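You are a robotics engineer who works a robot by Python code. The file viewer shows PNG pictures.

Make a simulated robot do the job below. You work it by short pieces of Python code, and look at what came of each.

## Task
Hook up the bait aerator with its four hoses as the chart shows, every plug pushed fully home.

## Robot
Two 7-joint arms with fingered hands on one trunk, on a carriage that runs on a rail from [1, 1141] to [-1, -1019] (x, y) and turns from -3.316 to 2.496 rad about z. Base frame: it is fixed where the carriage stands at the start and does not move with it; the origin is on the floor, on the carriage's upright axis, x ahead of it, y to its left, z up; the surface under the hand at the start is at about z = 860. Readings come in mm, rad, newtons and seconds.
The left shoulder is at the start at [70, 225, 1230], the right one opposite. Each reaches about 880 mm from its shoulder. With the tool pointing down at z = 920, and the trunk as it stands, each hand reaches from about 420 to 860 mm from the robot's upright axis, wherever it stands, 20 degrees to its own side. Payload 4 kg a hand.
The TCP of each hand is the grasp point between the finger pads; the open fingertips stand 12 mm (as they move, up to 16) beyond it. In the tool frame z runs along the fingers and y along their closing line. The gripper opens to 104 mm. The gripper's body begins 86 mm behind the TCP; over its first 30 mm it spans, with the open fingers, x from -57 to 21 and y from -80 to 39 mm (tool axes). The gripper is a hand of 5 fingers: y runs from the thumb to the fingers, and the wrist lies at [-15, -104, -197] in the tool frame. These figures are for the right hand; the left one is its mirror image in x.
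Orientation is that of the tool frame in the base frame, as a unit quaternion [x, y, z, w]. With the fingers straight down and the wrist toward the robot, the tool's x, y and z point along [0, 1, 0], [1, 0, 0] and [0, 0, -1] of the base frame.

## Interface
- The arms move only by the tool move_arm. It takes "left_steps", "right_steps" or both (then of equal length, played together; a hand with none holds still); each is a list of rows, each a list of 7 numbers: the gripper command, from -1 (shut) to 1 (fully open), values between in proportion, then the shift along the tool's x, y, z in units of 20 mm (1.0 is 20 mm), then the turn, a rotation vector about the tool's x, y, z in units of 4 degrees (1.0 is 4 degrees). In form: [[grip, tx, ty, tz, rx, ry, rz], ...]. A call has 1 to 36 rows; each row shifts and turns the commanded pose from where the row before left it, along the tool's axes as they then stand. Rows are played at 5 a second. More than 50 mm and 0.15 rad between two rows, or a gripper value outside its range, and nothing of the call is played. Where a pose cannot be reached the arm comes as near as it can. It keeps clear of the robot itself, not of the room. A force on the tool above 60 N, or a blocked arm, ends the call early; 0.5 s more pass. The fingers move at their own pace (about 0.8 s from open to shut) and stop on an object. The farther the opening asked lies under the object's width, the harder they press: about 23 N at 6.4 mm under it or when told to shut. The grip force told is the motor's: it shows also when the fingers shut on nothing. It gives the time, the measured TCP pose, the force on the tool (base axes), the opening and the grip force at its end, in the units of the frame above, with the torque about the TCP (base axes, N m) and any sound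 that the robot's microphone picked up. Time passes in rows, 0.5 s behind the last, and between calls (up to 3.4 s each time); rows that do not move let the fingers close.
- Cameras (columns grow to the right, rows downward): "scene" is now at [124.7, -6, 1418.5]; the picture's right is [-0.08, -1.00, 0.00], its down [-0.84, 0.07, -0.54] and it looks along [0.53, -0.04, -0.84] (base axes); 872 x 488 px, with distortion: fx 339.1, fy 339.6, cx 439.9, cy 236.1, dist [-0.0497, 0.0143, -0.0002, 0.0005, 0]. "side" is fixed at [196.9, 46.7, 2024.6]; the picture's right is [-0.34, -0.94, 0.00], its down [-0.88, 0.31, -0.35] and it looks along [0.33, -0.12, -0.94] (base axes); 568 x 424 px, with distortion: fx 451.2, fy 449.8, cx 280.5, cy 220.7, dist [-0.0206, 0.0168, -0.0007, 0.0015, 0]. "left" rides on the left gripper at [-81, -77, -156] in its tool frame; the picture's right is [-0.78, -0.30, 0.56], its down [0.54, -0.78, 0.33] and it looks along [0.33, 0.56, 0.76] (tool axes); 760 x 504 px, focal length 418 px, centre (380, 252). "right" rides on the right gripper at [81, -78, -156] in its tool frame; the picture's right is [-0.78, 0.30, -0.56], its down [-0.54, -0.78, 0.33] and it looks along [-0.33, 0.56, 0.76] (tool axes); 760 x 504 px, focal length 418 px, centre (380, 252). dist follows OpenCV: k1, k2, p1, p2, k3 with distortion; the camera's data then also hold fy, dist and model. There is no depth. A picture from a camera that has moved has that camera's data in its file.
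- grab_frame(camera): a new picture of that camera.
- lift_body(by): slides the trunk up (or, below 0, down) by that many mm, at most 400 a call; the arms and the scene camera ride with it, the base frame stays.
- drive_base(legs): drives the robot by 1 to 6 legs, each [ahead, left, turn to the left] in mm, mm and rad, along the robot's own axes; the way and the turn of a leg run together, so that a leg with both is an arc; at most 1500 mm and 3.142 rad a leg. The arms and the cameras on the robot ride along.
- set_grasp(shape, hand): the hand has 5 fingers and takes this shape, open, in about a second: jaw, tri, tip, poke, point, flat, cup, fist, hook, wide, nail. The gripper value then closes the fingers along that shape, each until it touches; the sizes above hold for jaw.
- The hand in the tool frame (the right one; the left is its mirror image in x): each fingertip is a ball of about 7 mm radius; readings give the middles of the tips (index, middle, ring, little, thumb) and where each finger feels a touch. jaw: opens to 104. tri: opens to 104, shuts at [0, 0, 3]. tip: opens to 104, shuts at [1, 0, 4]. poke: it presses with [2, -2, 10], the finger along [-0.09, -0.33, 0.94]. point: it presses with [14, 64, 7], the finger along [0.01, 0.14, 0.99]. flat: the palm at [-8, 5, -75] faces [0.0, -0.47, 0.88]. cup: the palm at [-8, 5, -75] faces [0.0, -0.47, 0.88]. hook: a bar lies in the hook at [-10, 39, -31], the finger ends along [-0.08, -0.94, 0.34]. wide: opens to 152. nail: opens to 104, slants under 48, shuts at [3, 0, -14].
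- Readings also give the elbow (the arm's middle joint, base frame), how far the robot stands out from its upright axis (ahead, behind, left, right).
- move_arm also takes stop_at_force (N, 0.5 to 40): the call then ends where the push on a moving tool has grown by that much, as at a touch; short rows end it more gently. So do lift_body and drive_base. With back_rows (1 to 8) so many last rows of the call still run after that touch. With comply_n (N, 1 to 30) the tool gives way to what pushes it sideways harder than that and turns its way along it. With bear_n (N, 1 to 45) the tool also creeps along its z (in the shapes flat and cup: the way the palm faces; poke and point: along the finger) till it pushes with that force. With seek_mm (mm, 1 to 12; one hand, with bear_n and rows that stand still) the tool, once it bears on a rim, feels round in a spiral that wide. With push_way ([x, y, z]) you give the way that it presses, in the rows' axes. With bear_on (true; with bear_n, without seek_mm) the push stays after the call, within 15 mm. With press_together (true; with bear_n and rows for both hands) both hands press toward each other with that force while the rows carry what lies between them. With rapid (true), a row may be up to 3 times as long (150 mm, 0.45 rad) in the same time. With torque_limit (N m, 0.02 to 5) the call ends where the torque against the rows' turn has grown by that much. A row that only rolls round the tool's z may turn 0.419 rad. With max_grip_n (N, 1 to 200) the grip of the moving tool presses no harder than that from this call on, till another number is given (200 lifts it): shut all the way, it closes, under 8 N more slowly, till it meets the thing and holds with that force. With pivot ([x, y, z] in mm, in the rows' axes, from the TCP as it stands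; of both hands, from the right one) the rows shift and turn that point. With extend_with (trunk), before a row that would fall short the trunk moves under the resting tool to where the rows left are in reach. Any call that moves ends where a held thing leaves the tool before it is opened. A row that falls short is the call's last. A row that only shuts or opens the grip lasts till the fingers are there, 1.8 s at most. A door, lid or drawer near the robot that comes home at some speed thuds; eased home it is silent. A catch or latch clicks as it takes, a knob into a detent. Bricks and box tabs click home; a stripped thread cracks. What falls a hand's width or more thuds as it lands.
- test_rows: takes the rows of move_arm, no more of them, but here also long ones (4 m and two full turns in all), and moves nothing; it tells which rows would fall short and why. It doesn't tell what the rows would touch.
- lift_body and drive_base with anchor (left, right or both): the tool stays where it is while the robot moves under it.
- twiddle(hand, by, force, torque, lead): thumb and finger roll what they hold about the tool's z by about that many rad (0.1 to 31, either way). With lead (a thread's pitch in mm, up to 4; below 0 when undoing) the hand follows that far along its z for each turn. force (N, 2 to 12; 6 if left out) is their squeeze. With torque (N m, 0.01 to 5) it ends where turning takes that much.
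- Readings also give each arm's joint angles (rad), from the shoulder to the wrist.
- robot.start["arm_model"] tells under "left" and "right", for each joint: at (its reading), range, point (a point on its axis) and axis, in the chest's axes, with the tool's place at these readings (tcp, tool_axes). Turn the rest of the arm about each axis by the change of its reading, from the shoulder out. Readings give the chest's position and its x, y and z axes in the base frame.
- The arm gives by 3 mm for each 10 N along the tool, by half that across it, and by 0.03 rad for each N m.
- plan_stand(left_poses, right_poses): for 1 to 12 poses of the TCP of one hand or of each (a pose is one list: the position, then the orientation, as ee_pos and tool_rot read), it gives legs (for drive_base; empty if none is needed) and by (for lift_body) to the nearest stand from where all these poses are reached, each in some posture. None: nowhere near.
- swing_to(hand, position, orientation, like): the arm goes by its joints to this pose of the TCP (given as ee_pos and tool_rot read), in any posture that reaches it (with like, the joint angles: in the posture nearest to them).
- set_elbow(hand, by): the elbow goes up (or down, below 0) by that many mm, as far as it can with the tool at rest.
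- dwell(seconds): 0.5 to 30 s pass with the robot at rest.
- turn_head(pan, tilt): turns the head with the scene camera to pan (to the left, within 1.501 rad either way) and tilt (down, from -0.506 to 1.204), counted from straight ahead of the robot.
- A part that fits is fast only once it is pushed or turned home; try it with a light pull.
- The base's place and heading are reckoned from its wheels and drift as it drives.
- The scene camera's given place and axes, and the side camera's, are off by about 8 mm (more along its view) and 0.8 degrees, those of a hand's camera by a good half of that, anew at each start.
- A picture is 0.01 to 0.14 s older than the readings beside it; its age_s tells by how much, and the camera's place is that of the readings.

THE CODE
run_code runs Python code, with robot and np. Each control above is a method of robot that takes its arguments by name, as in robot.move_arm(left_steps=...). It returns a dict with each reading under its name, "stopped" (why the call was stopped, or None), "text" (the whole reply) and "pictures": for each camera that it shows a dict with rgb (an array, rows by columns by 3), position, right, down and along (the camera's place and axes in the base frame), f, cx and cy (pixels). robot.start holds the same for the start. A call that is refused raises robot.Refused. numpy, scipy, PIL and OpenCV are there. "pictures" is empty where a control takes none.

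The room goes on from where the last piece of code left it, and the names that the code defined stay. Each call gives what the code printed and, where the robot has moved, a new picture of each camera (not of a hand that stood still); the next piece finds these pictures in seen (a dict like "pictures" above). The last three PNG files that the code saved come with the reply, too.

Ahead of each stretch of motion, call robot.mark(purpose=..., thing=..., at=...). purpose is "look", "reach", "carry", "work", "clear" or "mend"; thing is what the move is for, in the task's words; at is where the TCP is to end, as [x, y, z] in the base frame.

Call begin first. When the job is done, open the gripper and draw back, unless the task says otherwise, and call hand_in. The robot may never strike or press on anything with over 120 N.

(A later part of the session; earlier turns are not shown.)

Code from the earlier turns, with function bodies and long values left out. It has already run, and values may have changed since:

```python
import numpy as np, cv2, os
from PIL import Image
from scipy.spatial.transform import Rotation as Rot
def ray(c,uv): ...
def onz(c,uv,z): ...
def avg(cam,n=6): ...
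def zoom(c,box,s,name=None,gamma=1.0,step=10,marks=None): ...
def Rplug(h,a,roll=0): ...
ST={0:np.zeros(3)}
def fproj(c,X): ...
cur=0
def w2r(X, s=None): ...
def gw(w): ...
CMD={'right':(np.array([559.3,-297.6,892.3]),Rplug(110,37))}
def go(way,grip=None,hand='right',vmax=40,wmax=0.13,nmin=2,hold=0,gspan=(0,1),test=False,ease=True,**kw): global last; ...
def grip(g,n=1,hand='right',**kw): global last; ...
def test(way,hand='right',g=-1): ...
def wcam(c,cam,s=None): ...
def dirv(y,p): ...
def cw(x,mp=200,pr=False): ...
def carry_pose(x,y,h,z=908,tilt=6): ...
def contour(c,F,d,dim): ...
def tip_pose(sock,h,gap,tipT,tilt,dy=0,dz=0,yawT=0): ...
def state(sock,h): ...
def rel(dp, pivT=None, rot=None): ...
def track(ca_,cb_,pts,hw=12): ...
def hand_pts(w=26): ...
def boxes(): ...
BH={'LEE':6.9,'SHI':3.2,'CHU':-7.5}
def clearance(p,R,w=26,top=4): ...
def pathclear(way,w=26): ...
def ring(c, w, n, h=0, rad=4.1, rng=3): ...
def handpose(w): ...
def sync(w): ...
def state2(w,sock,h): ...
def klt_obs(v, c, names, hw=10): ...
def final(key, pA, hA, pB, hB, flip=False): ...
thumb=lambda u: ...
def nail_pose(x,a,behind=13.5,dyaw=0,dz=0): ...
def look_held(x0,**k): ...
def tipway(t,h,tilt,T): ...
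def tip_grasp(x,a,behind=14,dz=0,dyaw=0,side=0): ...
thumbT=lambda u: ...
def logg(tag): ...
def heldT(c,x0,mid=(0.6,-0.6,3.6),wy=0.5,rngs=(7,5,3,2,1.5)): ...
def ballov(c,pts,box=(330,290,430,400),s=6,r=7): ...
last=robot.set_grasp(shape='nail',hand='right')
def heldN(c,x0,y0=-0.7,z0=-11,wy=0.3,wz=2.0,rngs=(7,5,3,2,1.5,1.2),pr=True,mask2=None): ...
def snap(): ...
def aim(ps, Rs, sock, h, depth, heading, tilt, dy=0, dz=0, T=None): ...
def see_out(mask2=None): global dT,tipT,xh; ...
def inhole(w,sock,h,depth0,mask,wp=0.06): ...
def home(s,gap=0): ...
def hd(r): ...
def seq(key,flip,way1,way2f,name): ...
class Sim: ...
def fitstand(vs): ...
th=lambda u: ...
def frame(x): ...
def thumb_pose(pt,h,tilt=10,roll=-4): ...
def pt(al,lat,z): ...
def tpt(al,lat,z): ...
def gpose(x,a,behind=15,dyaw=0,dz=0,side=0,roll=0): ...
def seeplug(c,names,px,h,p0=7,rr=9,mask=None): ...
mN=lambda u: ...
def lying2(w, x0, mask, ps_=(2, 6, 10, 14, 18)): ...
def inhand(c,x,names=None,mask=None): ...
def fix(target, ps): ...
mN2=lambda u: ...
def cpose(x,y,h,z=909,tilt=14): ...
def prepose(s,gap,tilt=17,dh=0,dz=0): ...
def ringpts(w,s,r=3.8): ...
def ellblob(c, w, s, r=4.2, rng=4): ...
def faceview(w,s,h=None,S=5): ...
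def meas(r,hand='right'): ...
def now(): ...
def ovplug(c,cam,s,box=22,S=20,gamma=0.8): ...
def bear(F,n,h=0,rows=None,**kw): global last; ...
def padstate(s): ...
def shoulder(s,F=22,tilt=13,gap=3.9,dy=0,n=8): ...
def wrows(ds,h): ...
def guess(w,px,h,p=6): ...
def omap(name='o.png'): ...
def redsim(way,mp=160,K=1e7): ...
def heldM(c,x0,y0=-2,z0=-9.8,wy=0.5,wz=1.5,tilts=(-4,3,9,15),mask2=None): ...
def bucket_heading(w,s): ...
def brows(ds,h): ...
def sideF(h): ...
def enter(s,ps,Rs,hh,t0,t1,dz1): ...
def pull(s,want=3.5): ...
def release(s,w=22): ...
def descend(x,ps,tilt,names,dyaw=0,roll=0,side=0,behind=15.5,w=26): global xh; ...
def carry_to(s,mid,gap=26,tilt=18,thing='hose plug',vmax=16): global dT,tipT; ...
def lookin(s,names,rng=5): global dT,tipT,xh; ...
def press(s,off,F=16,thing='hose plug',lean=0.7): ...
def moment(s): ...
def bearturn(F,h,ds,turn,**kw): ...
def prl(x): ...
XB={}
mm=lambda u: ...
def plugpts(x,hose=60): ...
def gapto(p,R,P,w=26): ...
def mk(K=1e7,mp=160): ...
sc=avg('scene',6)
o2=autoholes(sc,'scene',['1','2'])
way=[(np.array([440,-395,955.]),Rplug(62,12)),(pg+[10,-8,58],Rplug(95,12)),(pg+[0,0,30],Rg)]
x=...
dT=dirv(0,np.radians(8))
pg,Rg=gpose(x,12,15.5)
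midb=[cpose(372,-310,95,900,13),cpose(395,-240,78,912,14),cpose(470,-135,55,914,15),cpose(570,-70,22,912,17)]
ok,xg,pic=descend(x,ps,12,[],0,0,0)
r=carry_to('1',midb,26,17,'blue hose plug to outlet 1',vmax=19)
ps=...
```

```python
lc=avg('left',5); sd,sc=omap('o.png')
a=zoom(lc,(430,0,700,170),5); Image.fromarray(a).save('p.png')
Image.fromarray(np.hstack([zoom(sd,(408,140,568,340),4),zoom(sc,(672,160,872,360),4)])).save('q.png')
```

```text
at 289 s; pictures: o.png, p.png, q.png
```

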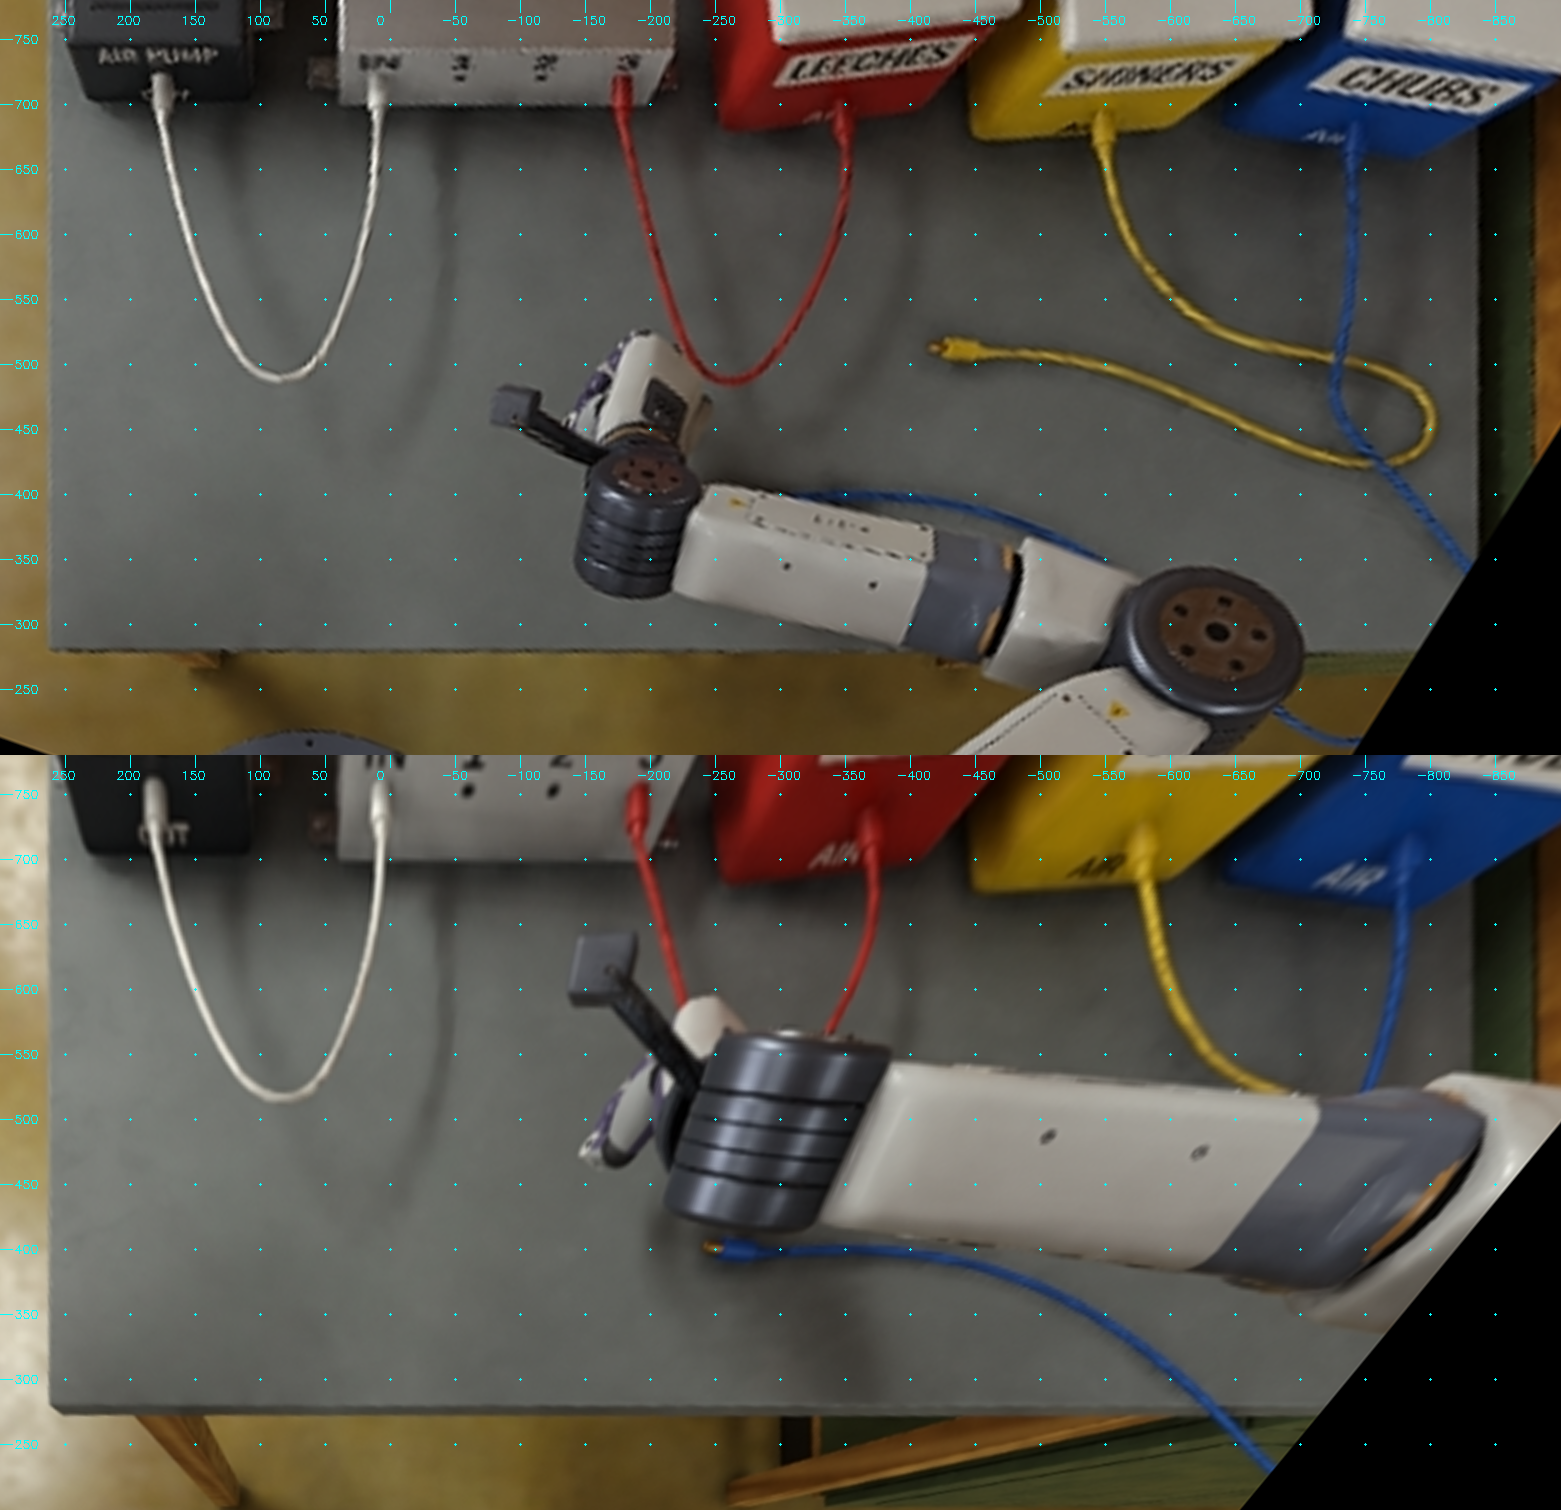

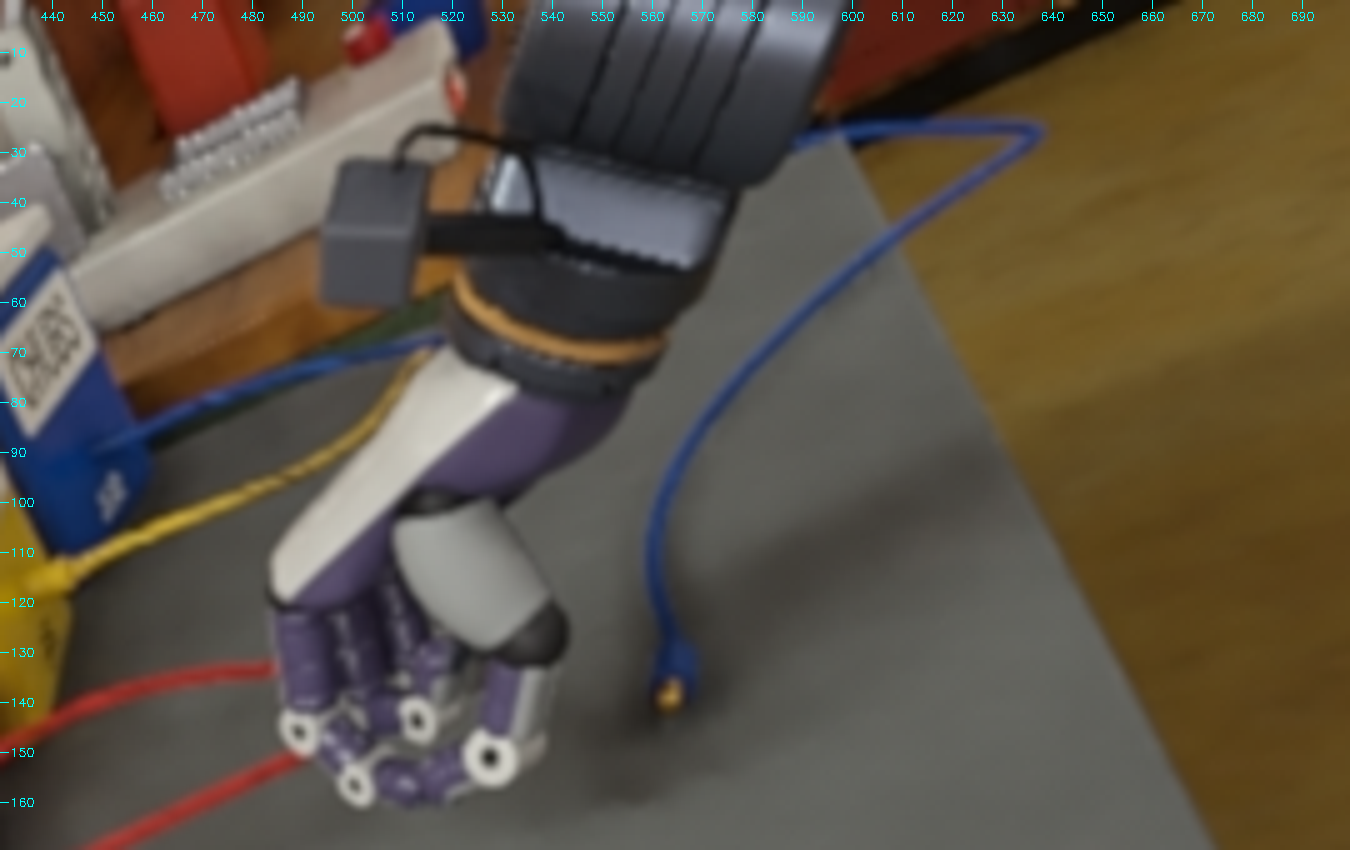

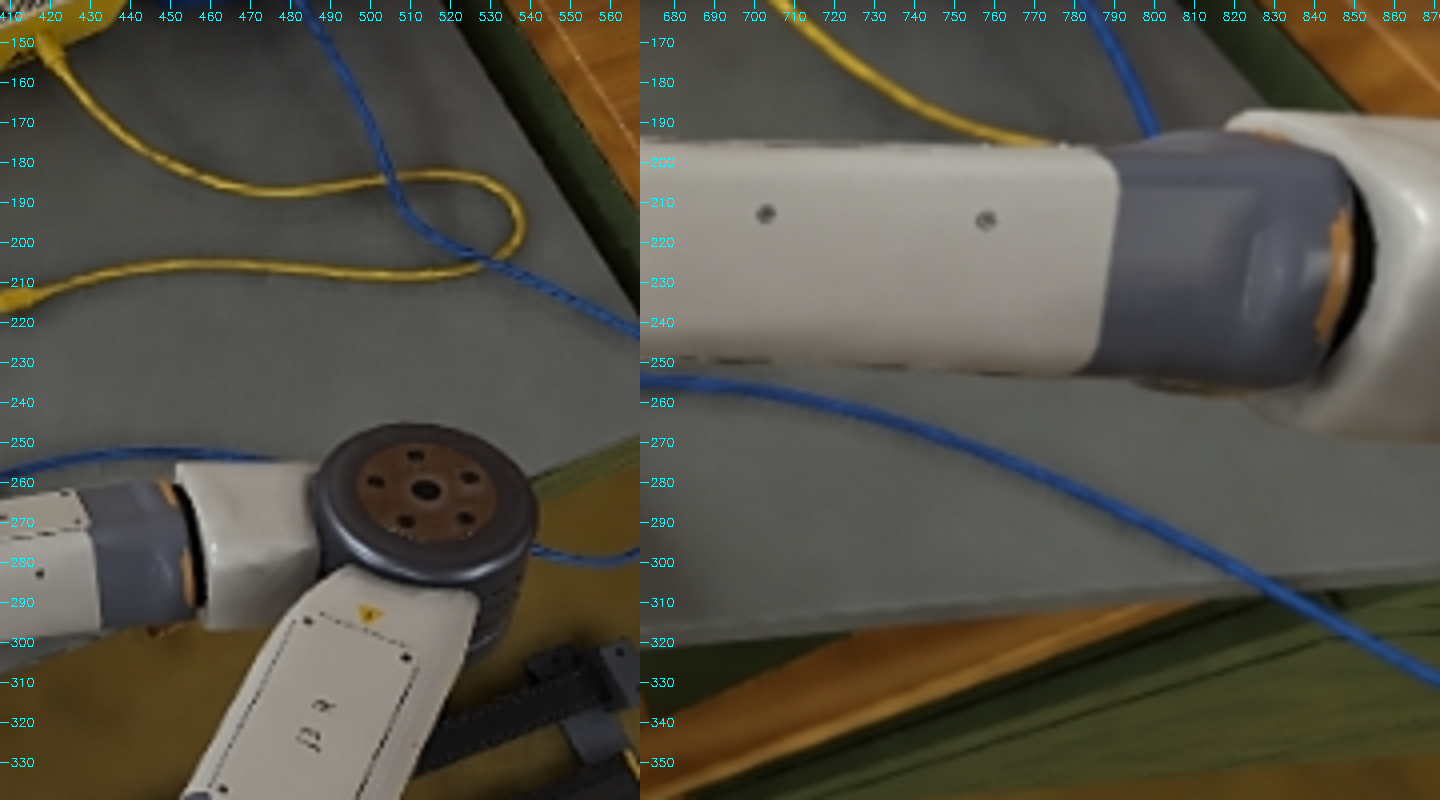

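```python
lc=avg('left',16); wl=wcam(lc,'left'); wsd=wcam(sd,'side'); wsc=wcam(sc,'scene')
print(wl['position'])
corner=np.array([[282,-835,860.2],[282,-835,850],[340,-835,860.2],[282,-700,860.2],[282,-630,860.2],[282,-400,860.2]])
print(fproj(wl,corner).round(1))
Image.fromarray(zoom(lc,(575,5,655,60),18,gamma=.7,marks=fproj(wl,corner),step=5)).save('p.png')
# apex region: side-camera rays seen in the left camera
for px in [(568,222.5),(550,213),(530,204),(540,277),(555,280),(567,276.5)]:
    print(px,[(z,onz(wsd,px,z)[:2].round(0).tolist(),fproj(wl,onz(wsd,px,z))[0].round(1).tolist()) for z in (880,865,850,835)])
```

```text
[ 350.55  478.16 1208.26]
[[596.9  27.2]
 [597.9  31.1]
 [573.3  38.3]
 [604.   40.6]
 [608.2  48.7]
 [626.1  82.7]]
(568, 222.5) [(880, [341.0, -819.0], [571.5, 32.6]), (865, [342.0, -831.0], [572.0, 37.4]), (850, [344.0, -842.0], [572.5, 42.1]), (835, [346.0, -853.0], [572.9, 46.7])]
(550, 213) [(880, [381.0, -789.0], [556.0, 43.2]), (865, [384.0, -800.0], [556.5, 48.1]), (850, [386.0, -811.0], [557.0, 52.7]), (835, [388.0, -821.0], [557.5, 57.3])]
(530, 204) [(880, [423.0, -751.0], [540.0, 54.9]), (865, [426.0, -762.0], [540.6, 59.7]), (850, [429.0, -772.0], [541.1, 64.4]), (835, [432.0, -783.0], [541.6, 69.0])]
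(540, 277) [(880, [235.0, -669.0], [626.9, 25.2]), (865, [235.0, -678.0], [627.4, 30.9]), (850, [236.0, -687.0], [627.8, 36.4]), (835, [236.0, -697.0], [628.3, 41.8])]
(555, 280) [(880, [215.0, -701.0], [634.4, 17.4]), (865, [215.0, -711.0], [634.8, 23.1]), (850, [215.0, -720.0], [635.3, 28.5]), (835, [215.0, -730.0], [635.7, 33.8])]
(567, 276.5) [(880, [212.0, -735.0], [632.8, 13.7]), (865, [212.0, -745.0], [633.3, 19.2]), (850, [213.0, -755.0], [633.7, 24.5]), (835, [213.0, -765.0], [634.1, 29.7])]
at 289 s; pictures: p.png
```

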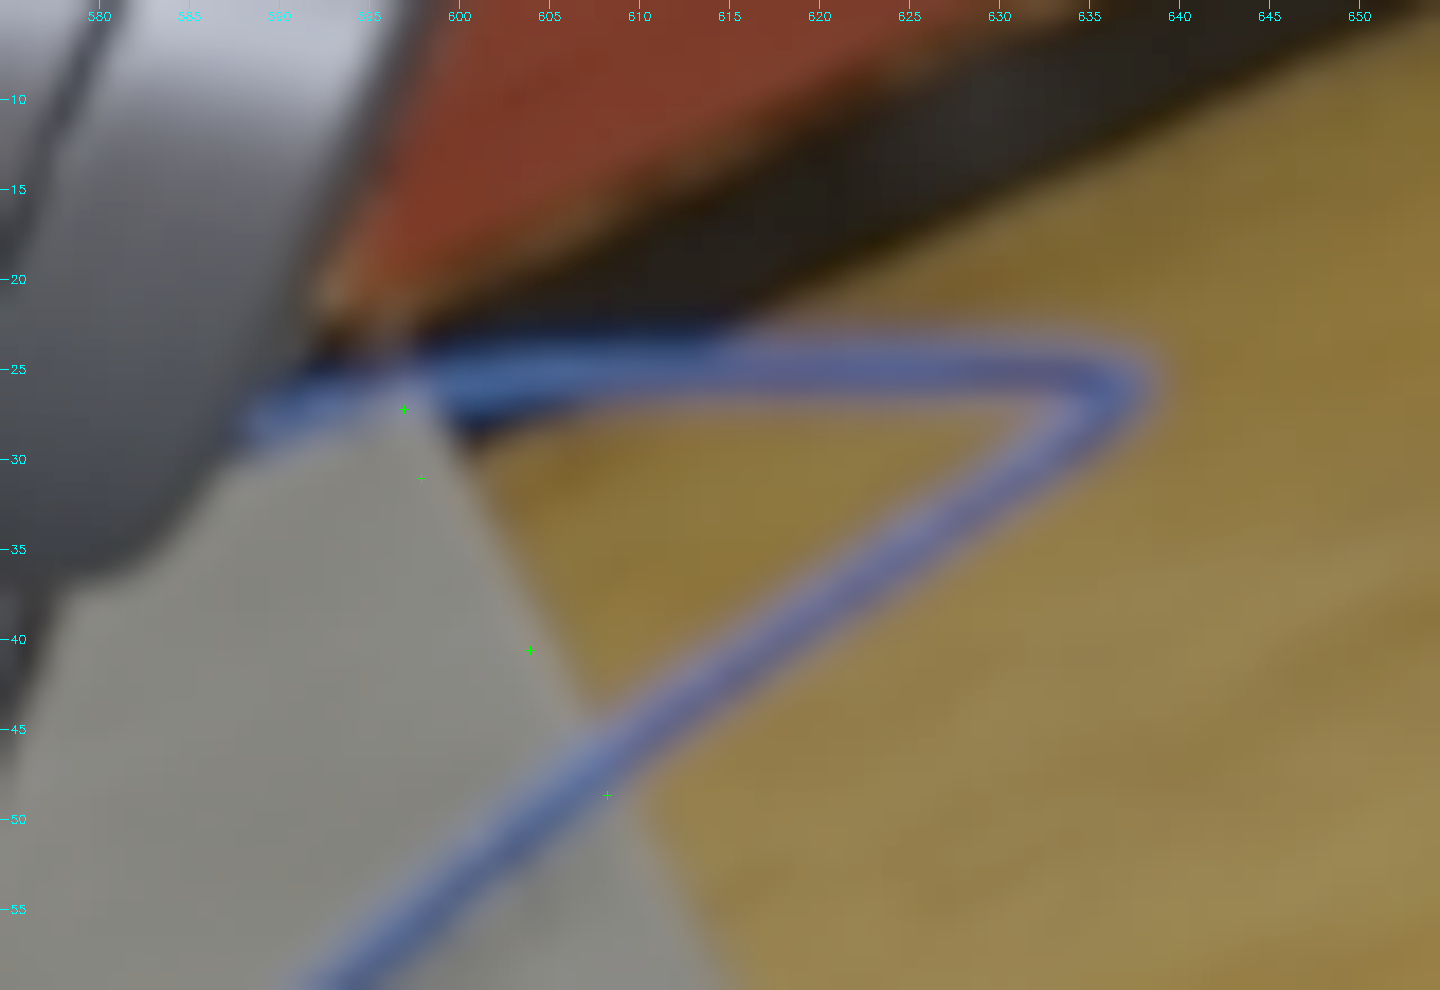

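```python
def bluecols(c,xs,y0,y1,axis=0):
    im=c['rgb'].astype(float); b=np.clip(im[...,2]-im[...,0]-15,0,None); out=[]
    for x_,a,b_ in zip(xs,np.broadcast_to(y0,len(xs)),np.broadcast_to(y1,len(xs))):
        a=int(a); b_=int(b_); v=b[a:b_,x_] if axis==0 else b[x_,a:b_]; v=np.clip(v-0.3*v.max(),0,None)
        if v.sum()>5: m=(v*np.arange(a,b_)).sum()/v.sum(); out.append((x_,m) if axis==0 else (m,x_))
    return np.array(out)
xs=np.arange(463,516,2); Lp=bluecols(lc,xs,84-(xs-463)*0.36-4,84-(xs-463)*0.36+6)
ys=np.arange(142,200,3); Sp=bluecols(sd,ys,485+(ys-142)*0.47-7,485+(ys-142)*0.47+8,axis=1)
ys=np.arange(152,192,2); Cp=bluecols(sc,ys,775+(ys-152)*0.68-8,775+(ys-152)*0.68+9,axis=1)
from scipy.spatial import cKDTree
def dens(P): t=np.linspace(0,len(P)-1,600); return np.c_[np.interp(t,np.arange(len(P)),P[:,0]),np.interp(t,np.arange(len(P)),P[:,1])]
TL=cKDTree(dens(Lp)); TCs=cKDTree(dens(Cp)); HB=[]
for u in Sp:
    zs=np.arange(855,925,0.5); X=np.array([onz(wsd,u,z) for z in zs])
    dl=TL.query(fproj(wl,X))[0]; dc=TCs.query(fproj(wsc,X))[0]
    print(u.round(1),'left',X[dl.argmin()].round(0),dl.min().round(1),'scene',X[dc.argmin()].round(0),dc.min().round(1))
for h_,t_,r_ in ((4,15,0),(4,20,0),(0,15,-8)):
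    Rq=Rplug(h_,t_,r_)
    print(h_,t_,r_,test([(np.array([465,-160,975.]),Rplug(50,15)),(np.array([500,-450,975.]),Rplug(25,15)),(np.array([540,-720,930.]),Rq),(np.array([540,-720,864.]),Rq),(np.array([400,-720,915.]),Rq),(np.array([400,-600,880.]),Rplug(-25,t_))]))
```

```text
[483.6 142. ] left [ 627. -706.  912.] 2.7 scene [ 630. -711.  904.] 10.5
[485.7 145. ] left [ 617. -708.  910.] 0.1 scene [ 619. -711.  906.] 5.8
[487.5 148. ] left [ 608. -709.  908.] 0.1 scene [ 608. -710.  908.] 1.5
[489.5 151. ] left [ 597. -709.  908.] 0.0 scene [ 598. -710.  907.] 0.1
[491.2 154. ] left [ 588. -711.  906.] 0.1 scene [ 588. -711.  906.] 0.0
[493. 157.] left [ 578. -711.  906.] 0.1 scene [ 578. -712.  904.] 0.0
[494.7 160. ] left [ 569. -712.  904.] 0.1 scene [ 569. -713.  902.] 0.0
[496.2 163. ] left [ 559. -712.  903.] 0.0 scene [ 560. -713.  901.] 0.0
[497.7 166. ] left [ 550. -712.  902.] 0.0 scene [ 551. -714.  899.] 0.1
[499.1 169. ] left [ 541. -712.  900.] 0.0 scene [ 542. -714.  897.] 0.0
[500.6 172. ] left [ 532. -713.  898.] 0.0 scene [ 533. -715.  895.] 0.1
[501.7 175. ] left [ 523. -712.  896.] 0.0 scene [ 524. -714.  893.] 0.1
[502.9 178. ] left [ 514. -712.  894.] 0.1 scene [ 515. -714.  891.] 0.0
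[503.9 181. ] left [ 506. -711.  892.] 0.0 scene [ 506. -711.  892.] 2.3
[505.1 184. ] left [ 497. -711.  891.] 0.1 scene [ 496. -709.  894.] 6.4
[506.2 187. ] left [ 488. -710.  890.] 0.1 scene [ 487. -706.  896.] 10.4
[507.5 190. ] left [ 480. -711.  886.] 2.3 scene [ 477. -704.  896.] 14.8
[509.5 193. ] left [ 471. -714.  882.] 6.3 scene [ 468. -706.  895.] 19.9
[512.3 196. ] left [ 461. -720.  878.] 10.6 scene [ 458. -711.  890.] 26.0
[516.4 199. ] left [ 451. -731.  870.] 15.5 scene [ 449. -724.  880.] 33.7
4 15 0 every row is in reach
4 20 0 every row is in reach
0 15 -8 every row is in reach
at 289 s; pictures: scene, side
```

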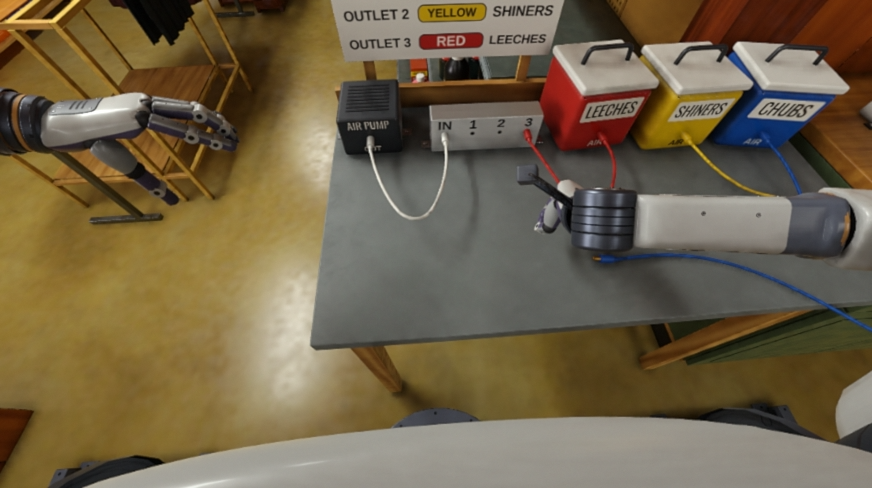

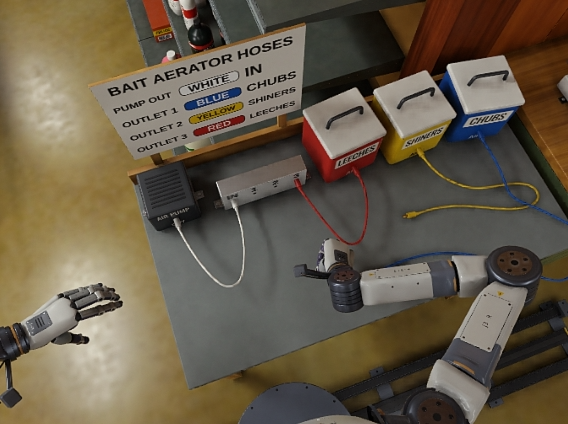

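```python
def ring(x,y,z,h,t):   # hand pose with the hose lying in the groove on top of the two closed pads
    R=Rplug(h-np.degrees(ST[cur][2]),t); return w2r([x,y,z])-R@np.array([2.8,-1.5,-23.5]),R
pg,Rg=ring(533,-713.5,896.5,0,8)
way=[(np.array([466,-160,945.]),Rplug(54,14)),(np.array([485,-300,965.]),Rplug(40,12)),(np.array([520,-600,960.]),Rplug(10,9)),(pg+[0,8,55],Rg),(pg+[0,0,25],Rg),(pg,Rg)]
print(pg,test(way+[ring(490,-712,920,0,2),ring(420,-720,935,5,-2),ring(380,-710,935,5,0),ring(385,-650,900,0,5)]))
pathclear(way,36)
robot.mark(purpose='mend',thing='blue hose, hooked on the table corner',at=pg.round(0).tolist())
r=go(way,grip=gw(36),gspan=(0.05,0.4),vmax=34,wmax=0.12,hold=1)
```

```text
[ 533.61 -714.9   872.84] every row is in reach
min clearance (('CHUlid', (np.float64(56.7), [88.0, -86.0, -168.0])), array([ 534., -715.,  873.]))
t 294.1 stopped None | pos [ 538.  -713.8  870.9] | F [0.1, 0.4, -0.5] T [-0.03, -0.03, 0.01] | w 35.5 gf 0.0 | q [1.189, 1.054, -1.538, 0.574, 1.08, -0.899, 1.419] elb [239.5, -439.1, 1161.3] base [3.0, 70.6, -0.004] chest [1.0, 70.7, 1229.6]
   >> right joints allow a turn about the tool's z of: [0.175, -0.698]
   meas [ 538.8 -714.   869.9] err [ 5.2  0.9 -3. ] [-0.21  0.14  0.18]
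at 294 s; pictures: scene, right, side
```

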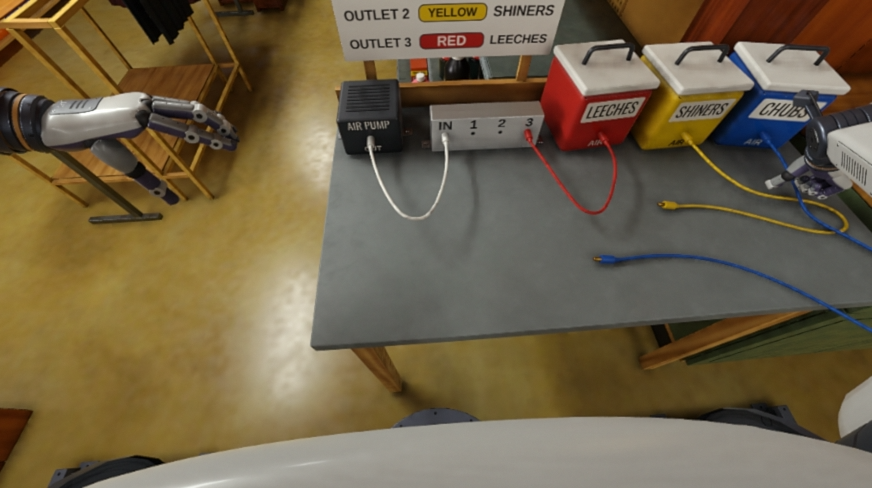

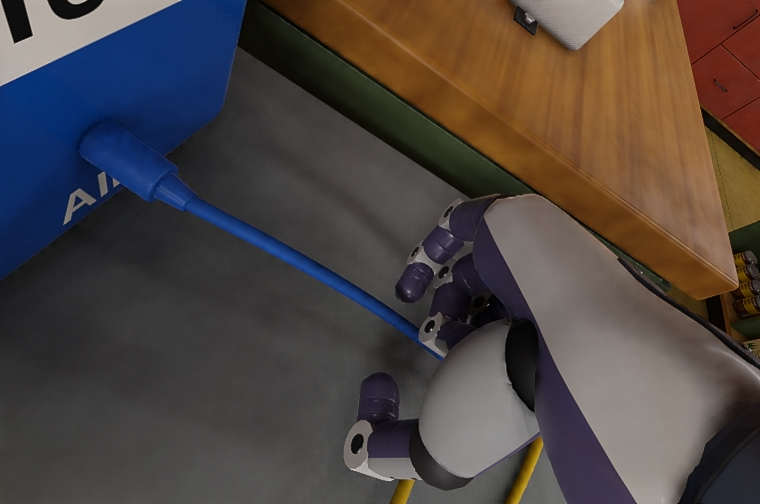

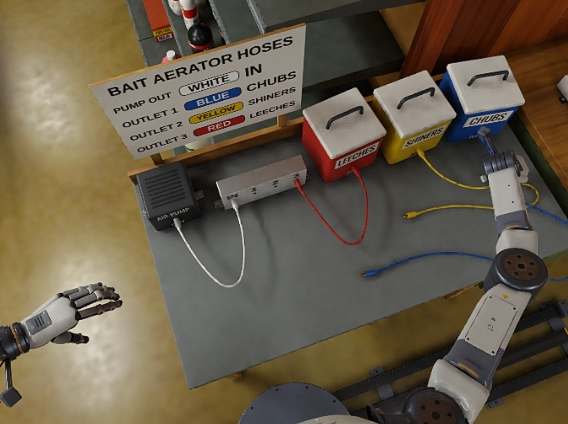

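```python
pm,Rm=meas(last); CMD['right']=(pm+[-0.3,0,0.7],Rot.from_matrix(np.array([Rm,CMD['right'][1]])).mean().as_matrix())
c=avg('right',3); w=wcam(c,'right'); p_,R_=handpose(w)
xs=np.arange(200,415,10); Hp=bluecols(c,xs,208+(xs-200)*0.55-14,208+(xs-200)*0.55+14)
for u in Hp[::3].tolist()+[Hp[-1].tolist()]:
    o,v=ray(w,u); X=o+v*(-713-o[1])/v[1]; print(np.round(u,1),X.round(1),(R_.T@(X-p_)).round(1))
xi,pic=inhole(w,'CHU',BH['CHU'],13.7,None); Image.fromarray(pic).save('p.png')
```

```text
[200.  209.3] [ 630.  -713.   902.5] [ 94.8  -0.9 -19.7]
[230.  225.1] [ 618.7 -713.   902.9] [ 83.7  -0.9 -21.6]
[260.  240.2] [ 607.2 -713.   903.7] [ 72.4  -1.  -24. ]
[290.  256.8] [ 595.1 -713.   903.5] [ 60.3  -1.  -25.5]
[320.  274.2] [ 582.2 -713.   902.8] [ 47.5  -1.1 -26.5]
[350.  291.8] [ 568.7 -713.   901.9] [ 34.   -1.2 -27.5]
[380.  310.9] [ 553.9 -713.   899.8] [ 19.1  -1.2 -27.4]
[410.  331.4] [ 537.5 -713.   896.6] [  2.4  -1.3 -26.4]
[410.  331.4] [ 537.5 -713.   896.6] [  2.4  -1.3 -26.4]
gap to the face 1.0 heading,pitch [-4.   1.1]
at 294 s; pictures: p.png
```

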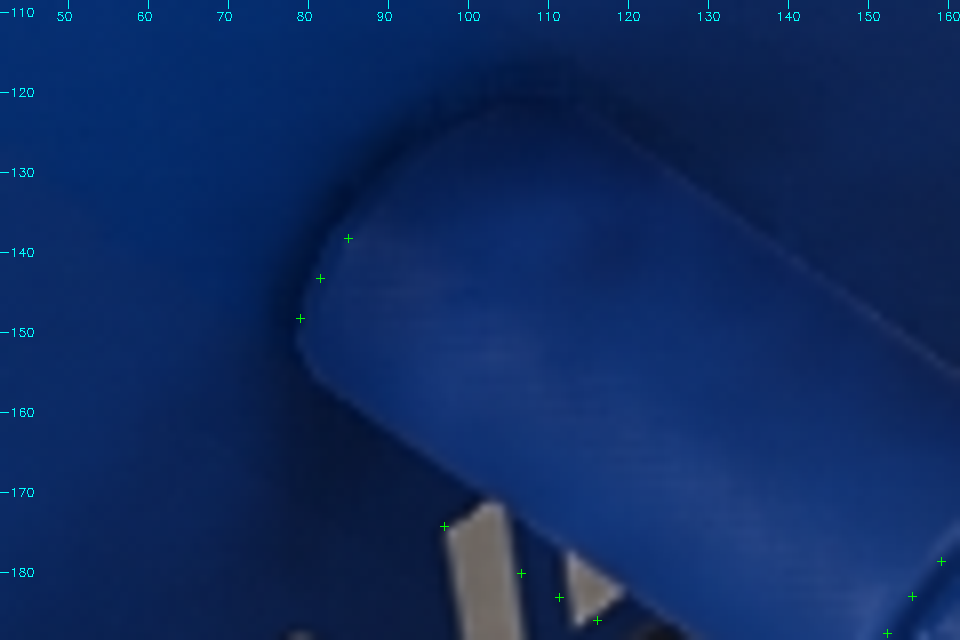

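```python
grip(-1,2,max_grip_n=6); logg('ring')
way=[ring(520,-713,908,1,5),ring(470,-714,928,6,0),ring(400,-712,940,12,0)]
robot.mark(purpose='mend',thing='blue hose, hooked on the table corner',at=way[-1][0].round(0).tolist())
r=go(way,vmax=8,wmax=0.06,stop_at_force=4); logg('ring lift')
lc=avg('left',6); Image.fromarray(zoom(lc,(440,0,680,160),5,gamma=.8)).save('p.png')
```

```text
t 296.4 stopped None | pos [ 537.9 -713.8  871.3] | F [0.2, -0.1, 0.3] T [-0.02, 0.03, 0.0] | w 0.1 gf 2.6 | q [1.19, 1.056, -1.538, 0.578, 1.079, -0.899, 1.421] elb [239.5, -439.1, 1161.3] base [3.0, 70.6, -0.004] chest [0.9, 70.7, 1229.6]
   >> left_mean force: [0.02, 0.07, -0.03]
   >> right_mean force: [0.02, -0.38, 0.24]
   >> right joints allow a turn about the tool's z of: [0.175, -0.698]
   tips [3.7, 4.0, -12.7] [1.8, -7.0, -12.0]
   tips [  3.7   4.  -12.7] [  1.8  -7.  -12. ] touch []
t 302.0 stopped stopped in row 17 (right hand): the force on the tool changed by as much as was asked; the commanded pose now lies on the row's line, as far along as the tool got | pos [ 436.1 -713.9  910. ] | F [2.1, 1.2, -1.3] T [0.04, 0.06, 0.03] | w 0.1 gf 5.9 | q [1.248, 1.436, -1.597, 1.112, 1.014, -1.012, 1.361] elb [128.8, -489.4, 1212.3] base [3.0, 70.6, -0.004] chest [0.3, 70.9, 1231.4]
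   >> right joints allow a turn about the tool's z of: [0.873, -0.698]
   >> stopped in row 17 (right hand): the force on the tool changed by as much as was asked; the commanded pose now lies on the row's line, as far along as the tool got
   meas [ 437.5 -714.3  909.6] err [39.9 -0.3 -6.9] [-0.26  0.35 -2.93]
   tips [  4.1   3.9 -13.3] [  1.6  -6.  -14.6] touch []
at 303 s; pictures: scene, right, side, p.png
```

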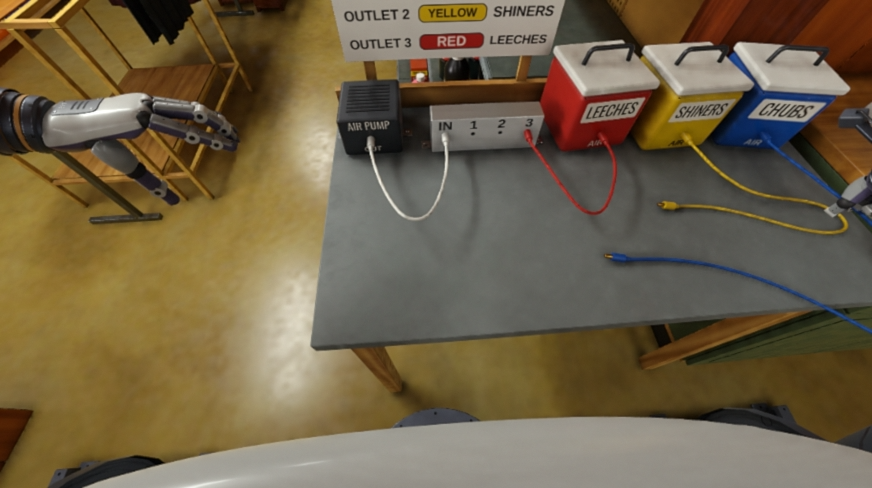

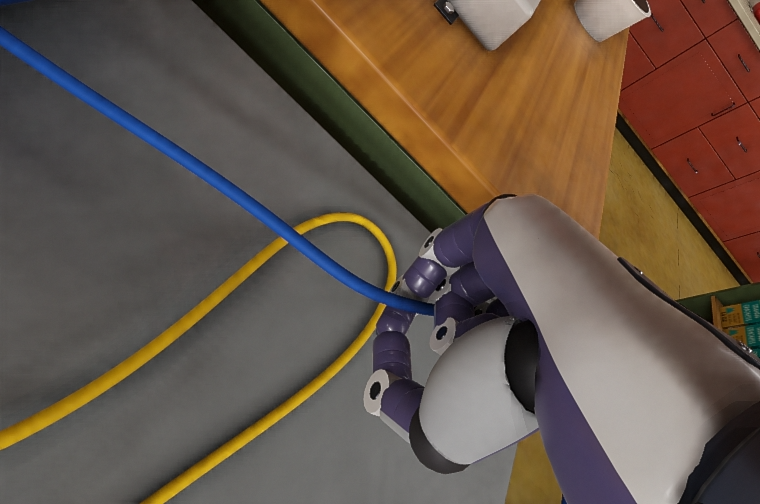

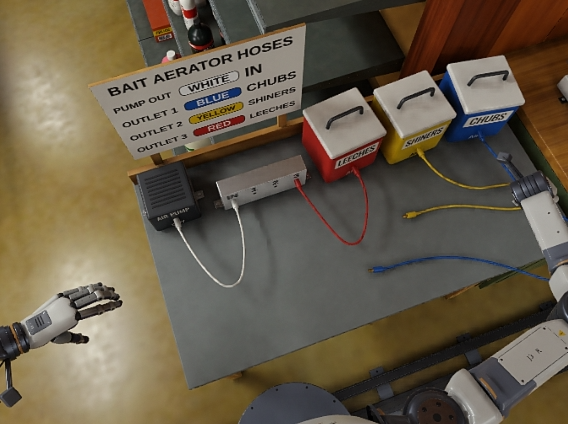

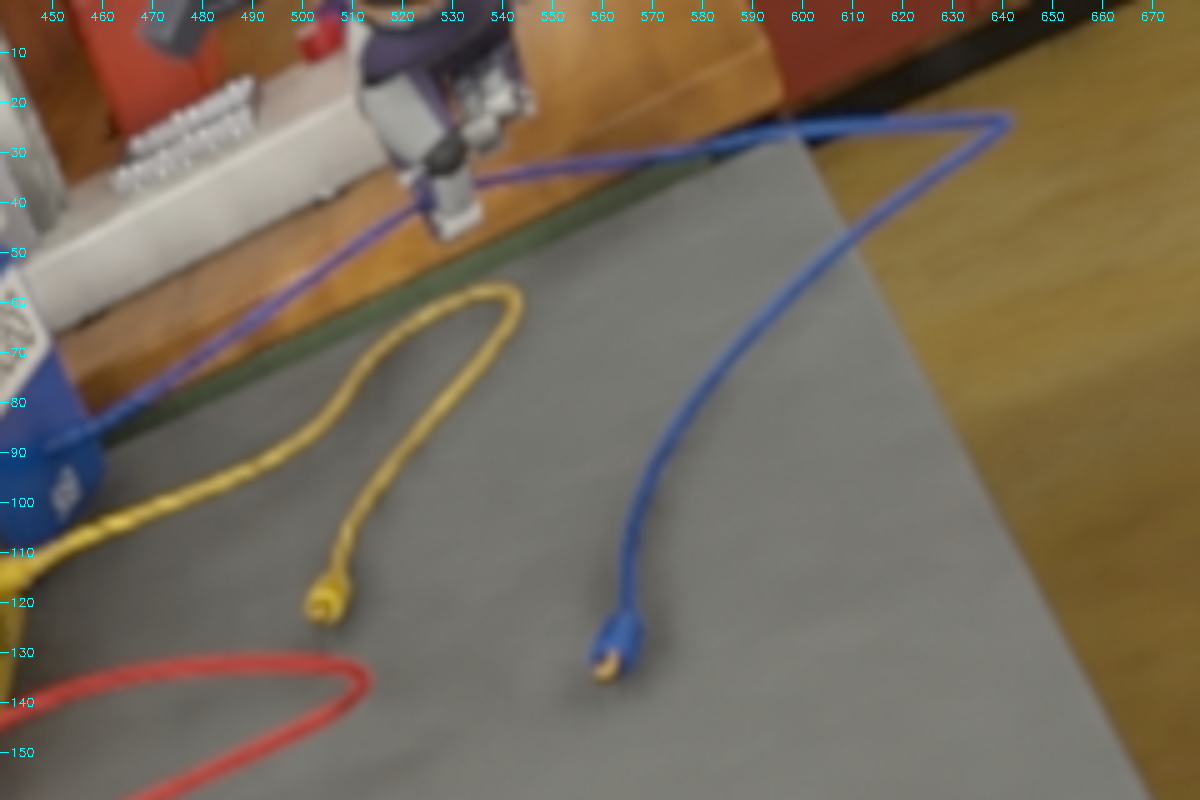

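```python
lc=avg('left',14); wl=wcam(lc,'left')
Image.fromarray(zoom(lc,(560,5,650,55),16,gamma=.7,marks=fproj(wl,corner),step=5)).save('p.png')
sd=avg('side',5); sc=avg('scene',5)
Image.fromarray(np.hstack([zoom(sd,(448,110,568,310),4),zoom(sc,(722,120,872,320),4)])).save('q.png')
```

```text
at 311 s; pictures: p.png, q.png
```

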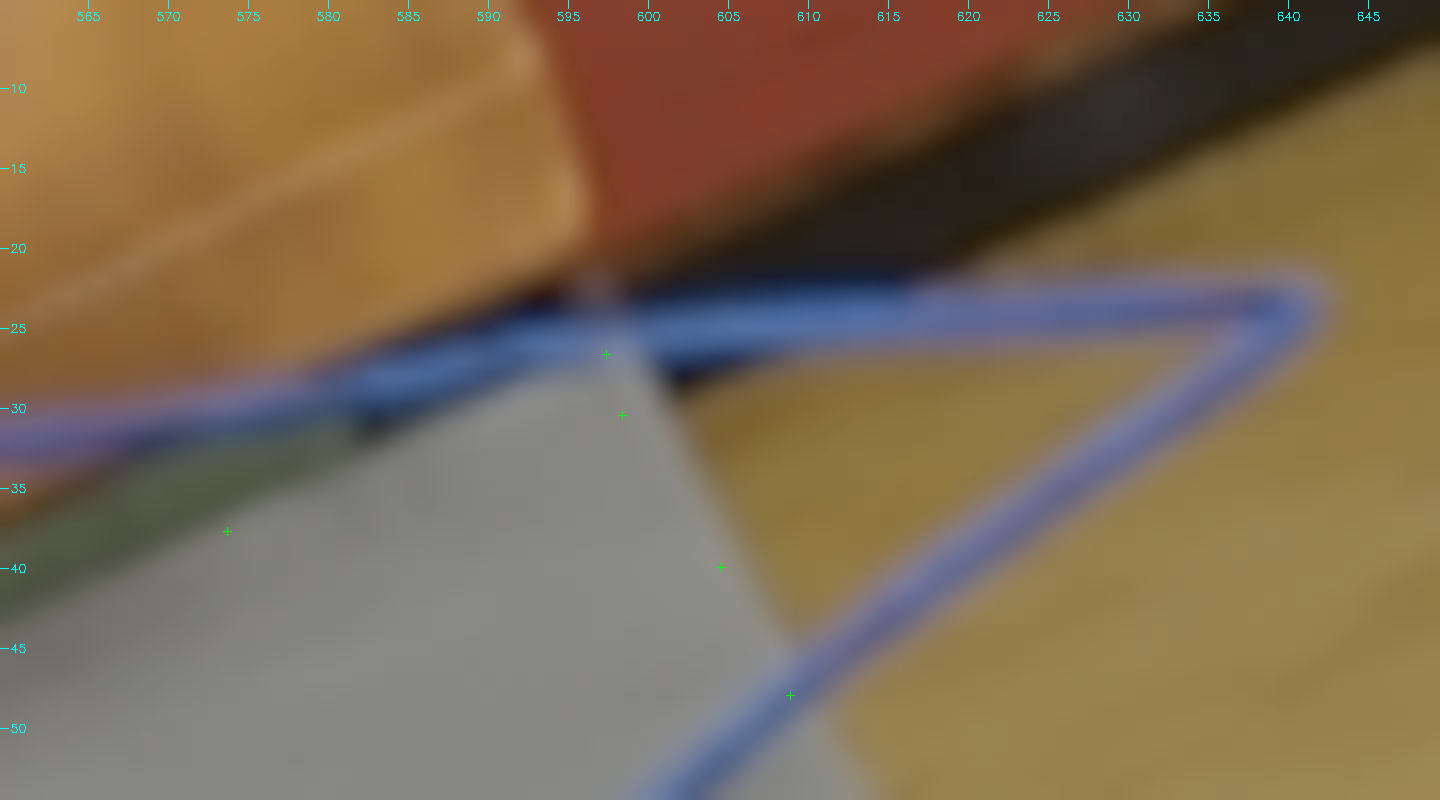

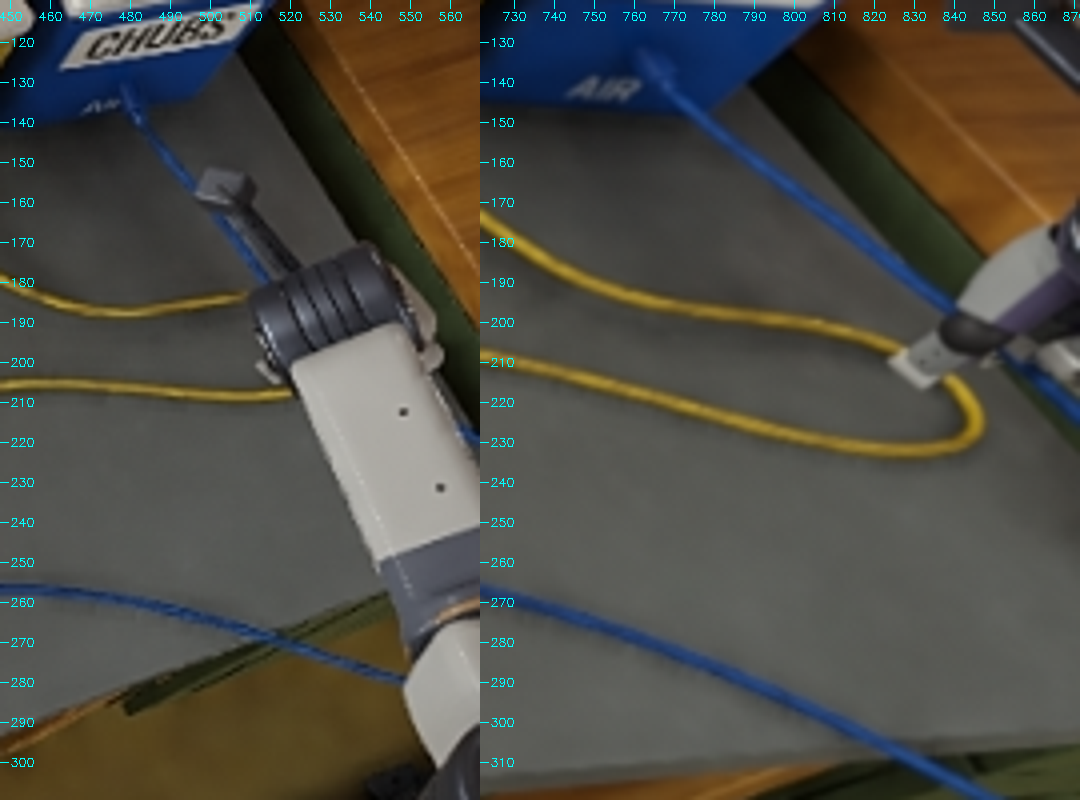

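```python
wsd=wcam(sd,'side'); wsc=wcam(sc,'scene')
xs=np.arange(537,641,2); Lp=bluecols(lc,xs,np.interp(xs,[537,560,580,600,640],[36,32.3,29,25.5,24])-3,np.interp(xs,[537,560,580,600,640],[36,32.3,29,25.5,24])+4); TL=cKDTree(dens(Lp))
Sp=bluecols(sd,np.arange(564,568),212,226); Cp=bluecols(sc,np.arange(858,872,4),203,222)
for wv,PP in ((wsd,Sp),(wsc,Cp)):
    for u in PP:
        X=np.array([onz(wv,u,z) for z in np.arange(840,945,0.5)]); dl=TL.query(fproj(wl,X))[0]; print(u.round(1),X[dl.argmin()].round(0),dl.min().round(1))
for u in Lp[18::4]: print(u.round(1),[onz(wl,u,z)[:2].round(0).tolist() for z in (885,875,865,855)])
```

```text
[564.  217.8] [ 354. -808.  891.] 0.1
[565.  218.3] [ 353. -812.  889.] 0.1
[566.  218.9] [ 350. -814.  888.] 0.1
[567.  219.2] [ 349. -817.  886.] 0.1
[858.  211.9] [ 418. -709.  944.] 20.3
[862.  215.3] [ 410. -711.  944.] 17.2
[866.  218.3] [ 404. -713.  944.] 14.6
[870.  220.6] [ 398. -716.  944.] 12.9
[591.   26.5] [[298.0, -768.0], [297.0, -807.0], [295.0, -846.0], [293.0, -884.0]]
[599.   25.4] [[283.0, -746.0], [281.0, -784.0], [279.0, -822.0], [276.0, -859.0]]
[607.   24.7] [[269.0, -721.0], [266.0, -758.0], [263.0, -795.0], [261.0, -833.0]]
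[615.   24.1] [[255.0, -697.0], [252.0, -734.0], [249.0, -770.0], [246.0, -806.0]]
[623.   24.3] [[243.0, -668.0], [240.0, -704.0], [236.0, -739.0], [233.0, -775.0]]
[631.   23.6] [[231.0, -647.0], [227.0, -682.0], [223.0, -717.0], [219.0, -751.0]]
[639.   24.7] [[221.0, -615.0], [217.0, -649.0], [213.0, -682.0], [209.0, -716.0]]
at 311 s; pictures: none, as the robot has not moved
```

```python
p,R=CMD['right']; print(p)
way=[ring(444,-712,960,12,-6),ring(458,-708,990,14,-12)]
robot.mark(purpose='mend',thing='blue hose, hooked on the table corner',at=way[-1][0].round(0).tolist())
r=go(way,vmax=8,wmax=0.06,stop_at_force=4); logg('ring lift2')
lc=robot.grab_frame(camera='left')['pictures']['left']; Image.fromarray(zoom(lc,(440,0,680,160),5,gamma=.8)).save('p.png')
```

```text
[ 437.55 -714.29  909.61]
t 313.9 stopped None | pos [ 450.8 -712.4  970.5] | F [1.0, 0.5, -1.1] T [-0.03, 0.0, -0.02] | w 0.1 gf 5.7 | q [1.372, 1.36, -1.524, 1.042, 0.942, -1.257, 1.082] elb [155.2, -483.3, 1212.8] base [3.0, 70.6, -0.004] chest [0.2, 71.0, 1231.4]
   >> right joints allow a turn about the tool's z of: [0.873, -1.396]
   meas [ 451.3 -712.4  969.3] err [ 0.2 -1.2  1.7] [ 0.38 -0.32  0.35]
   tips [  4.1   3.9 -13.3] [  1.6  -6.  -14.6] touch []
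at 314 s; pictures: scene, right, side, p.png
```

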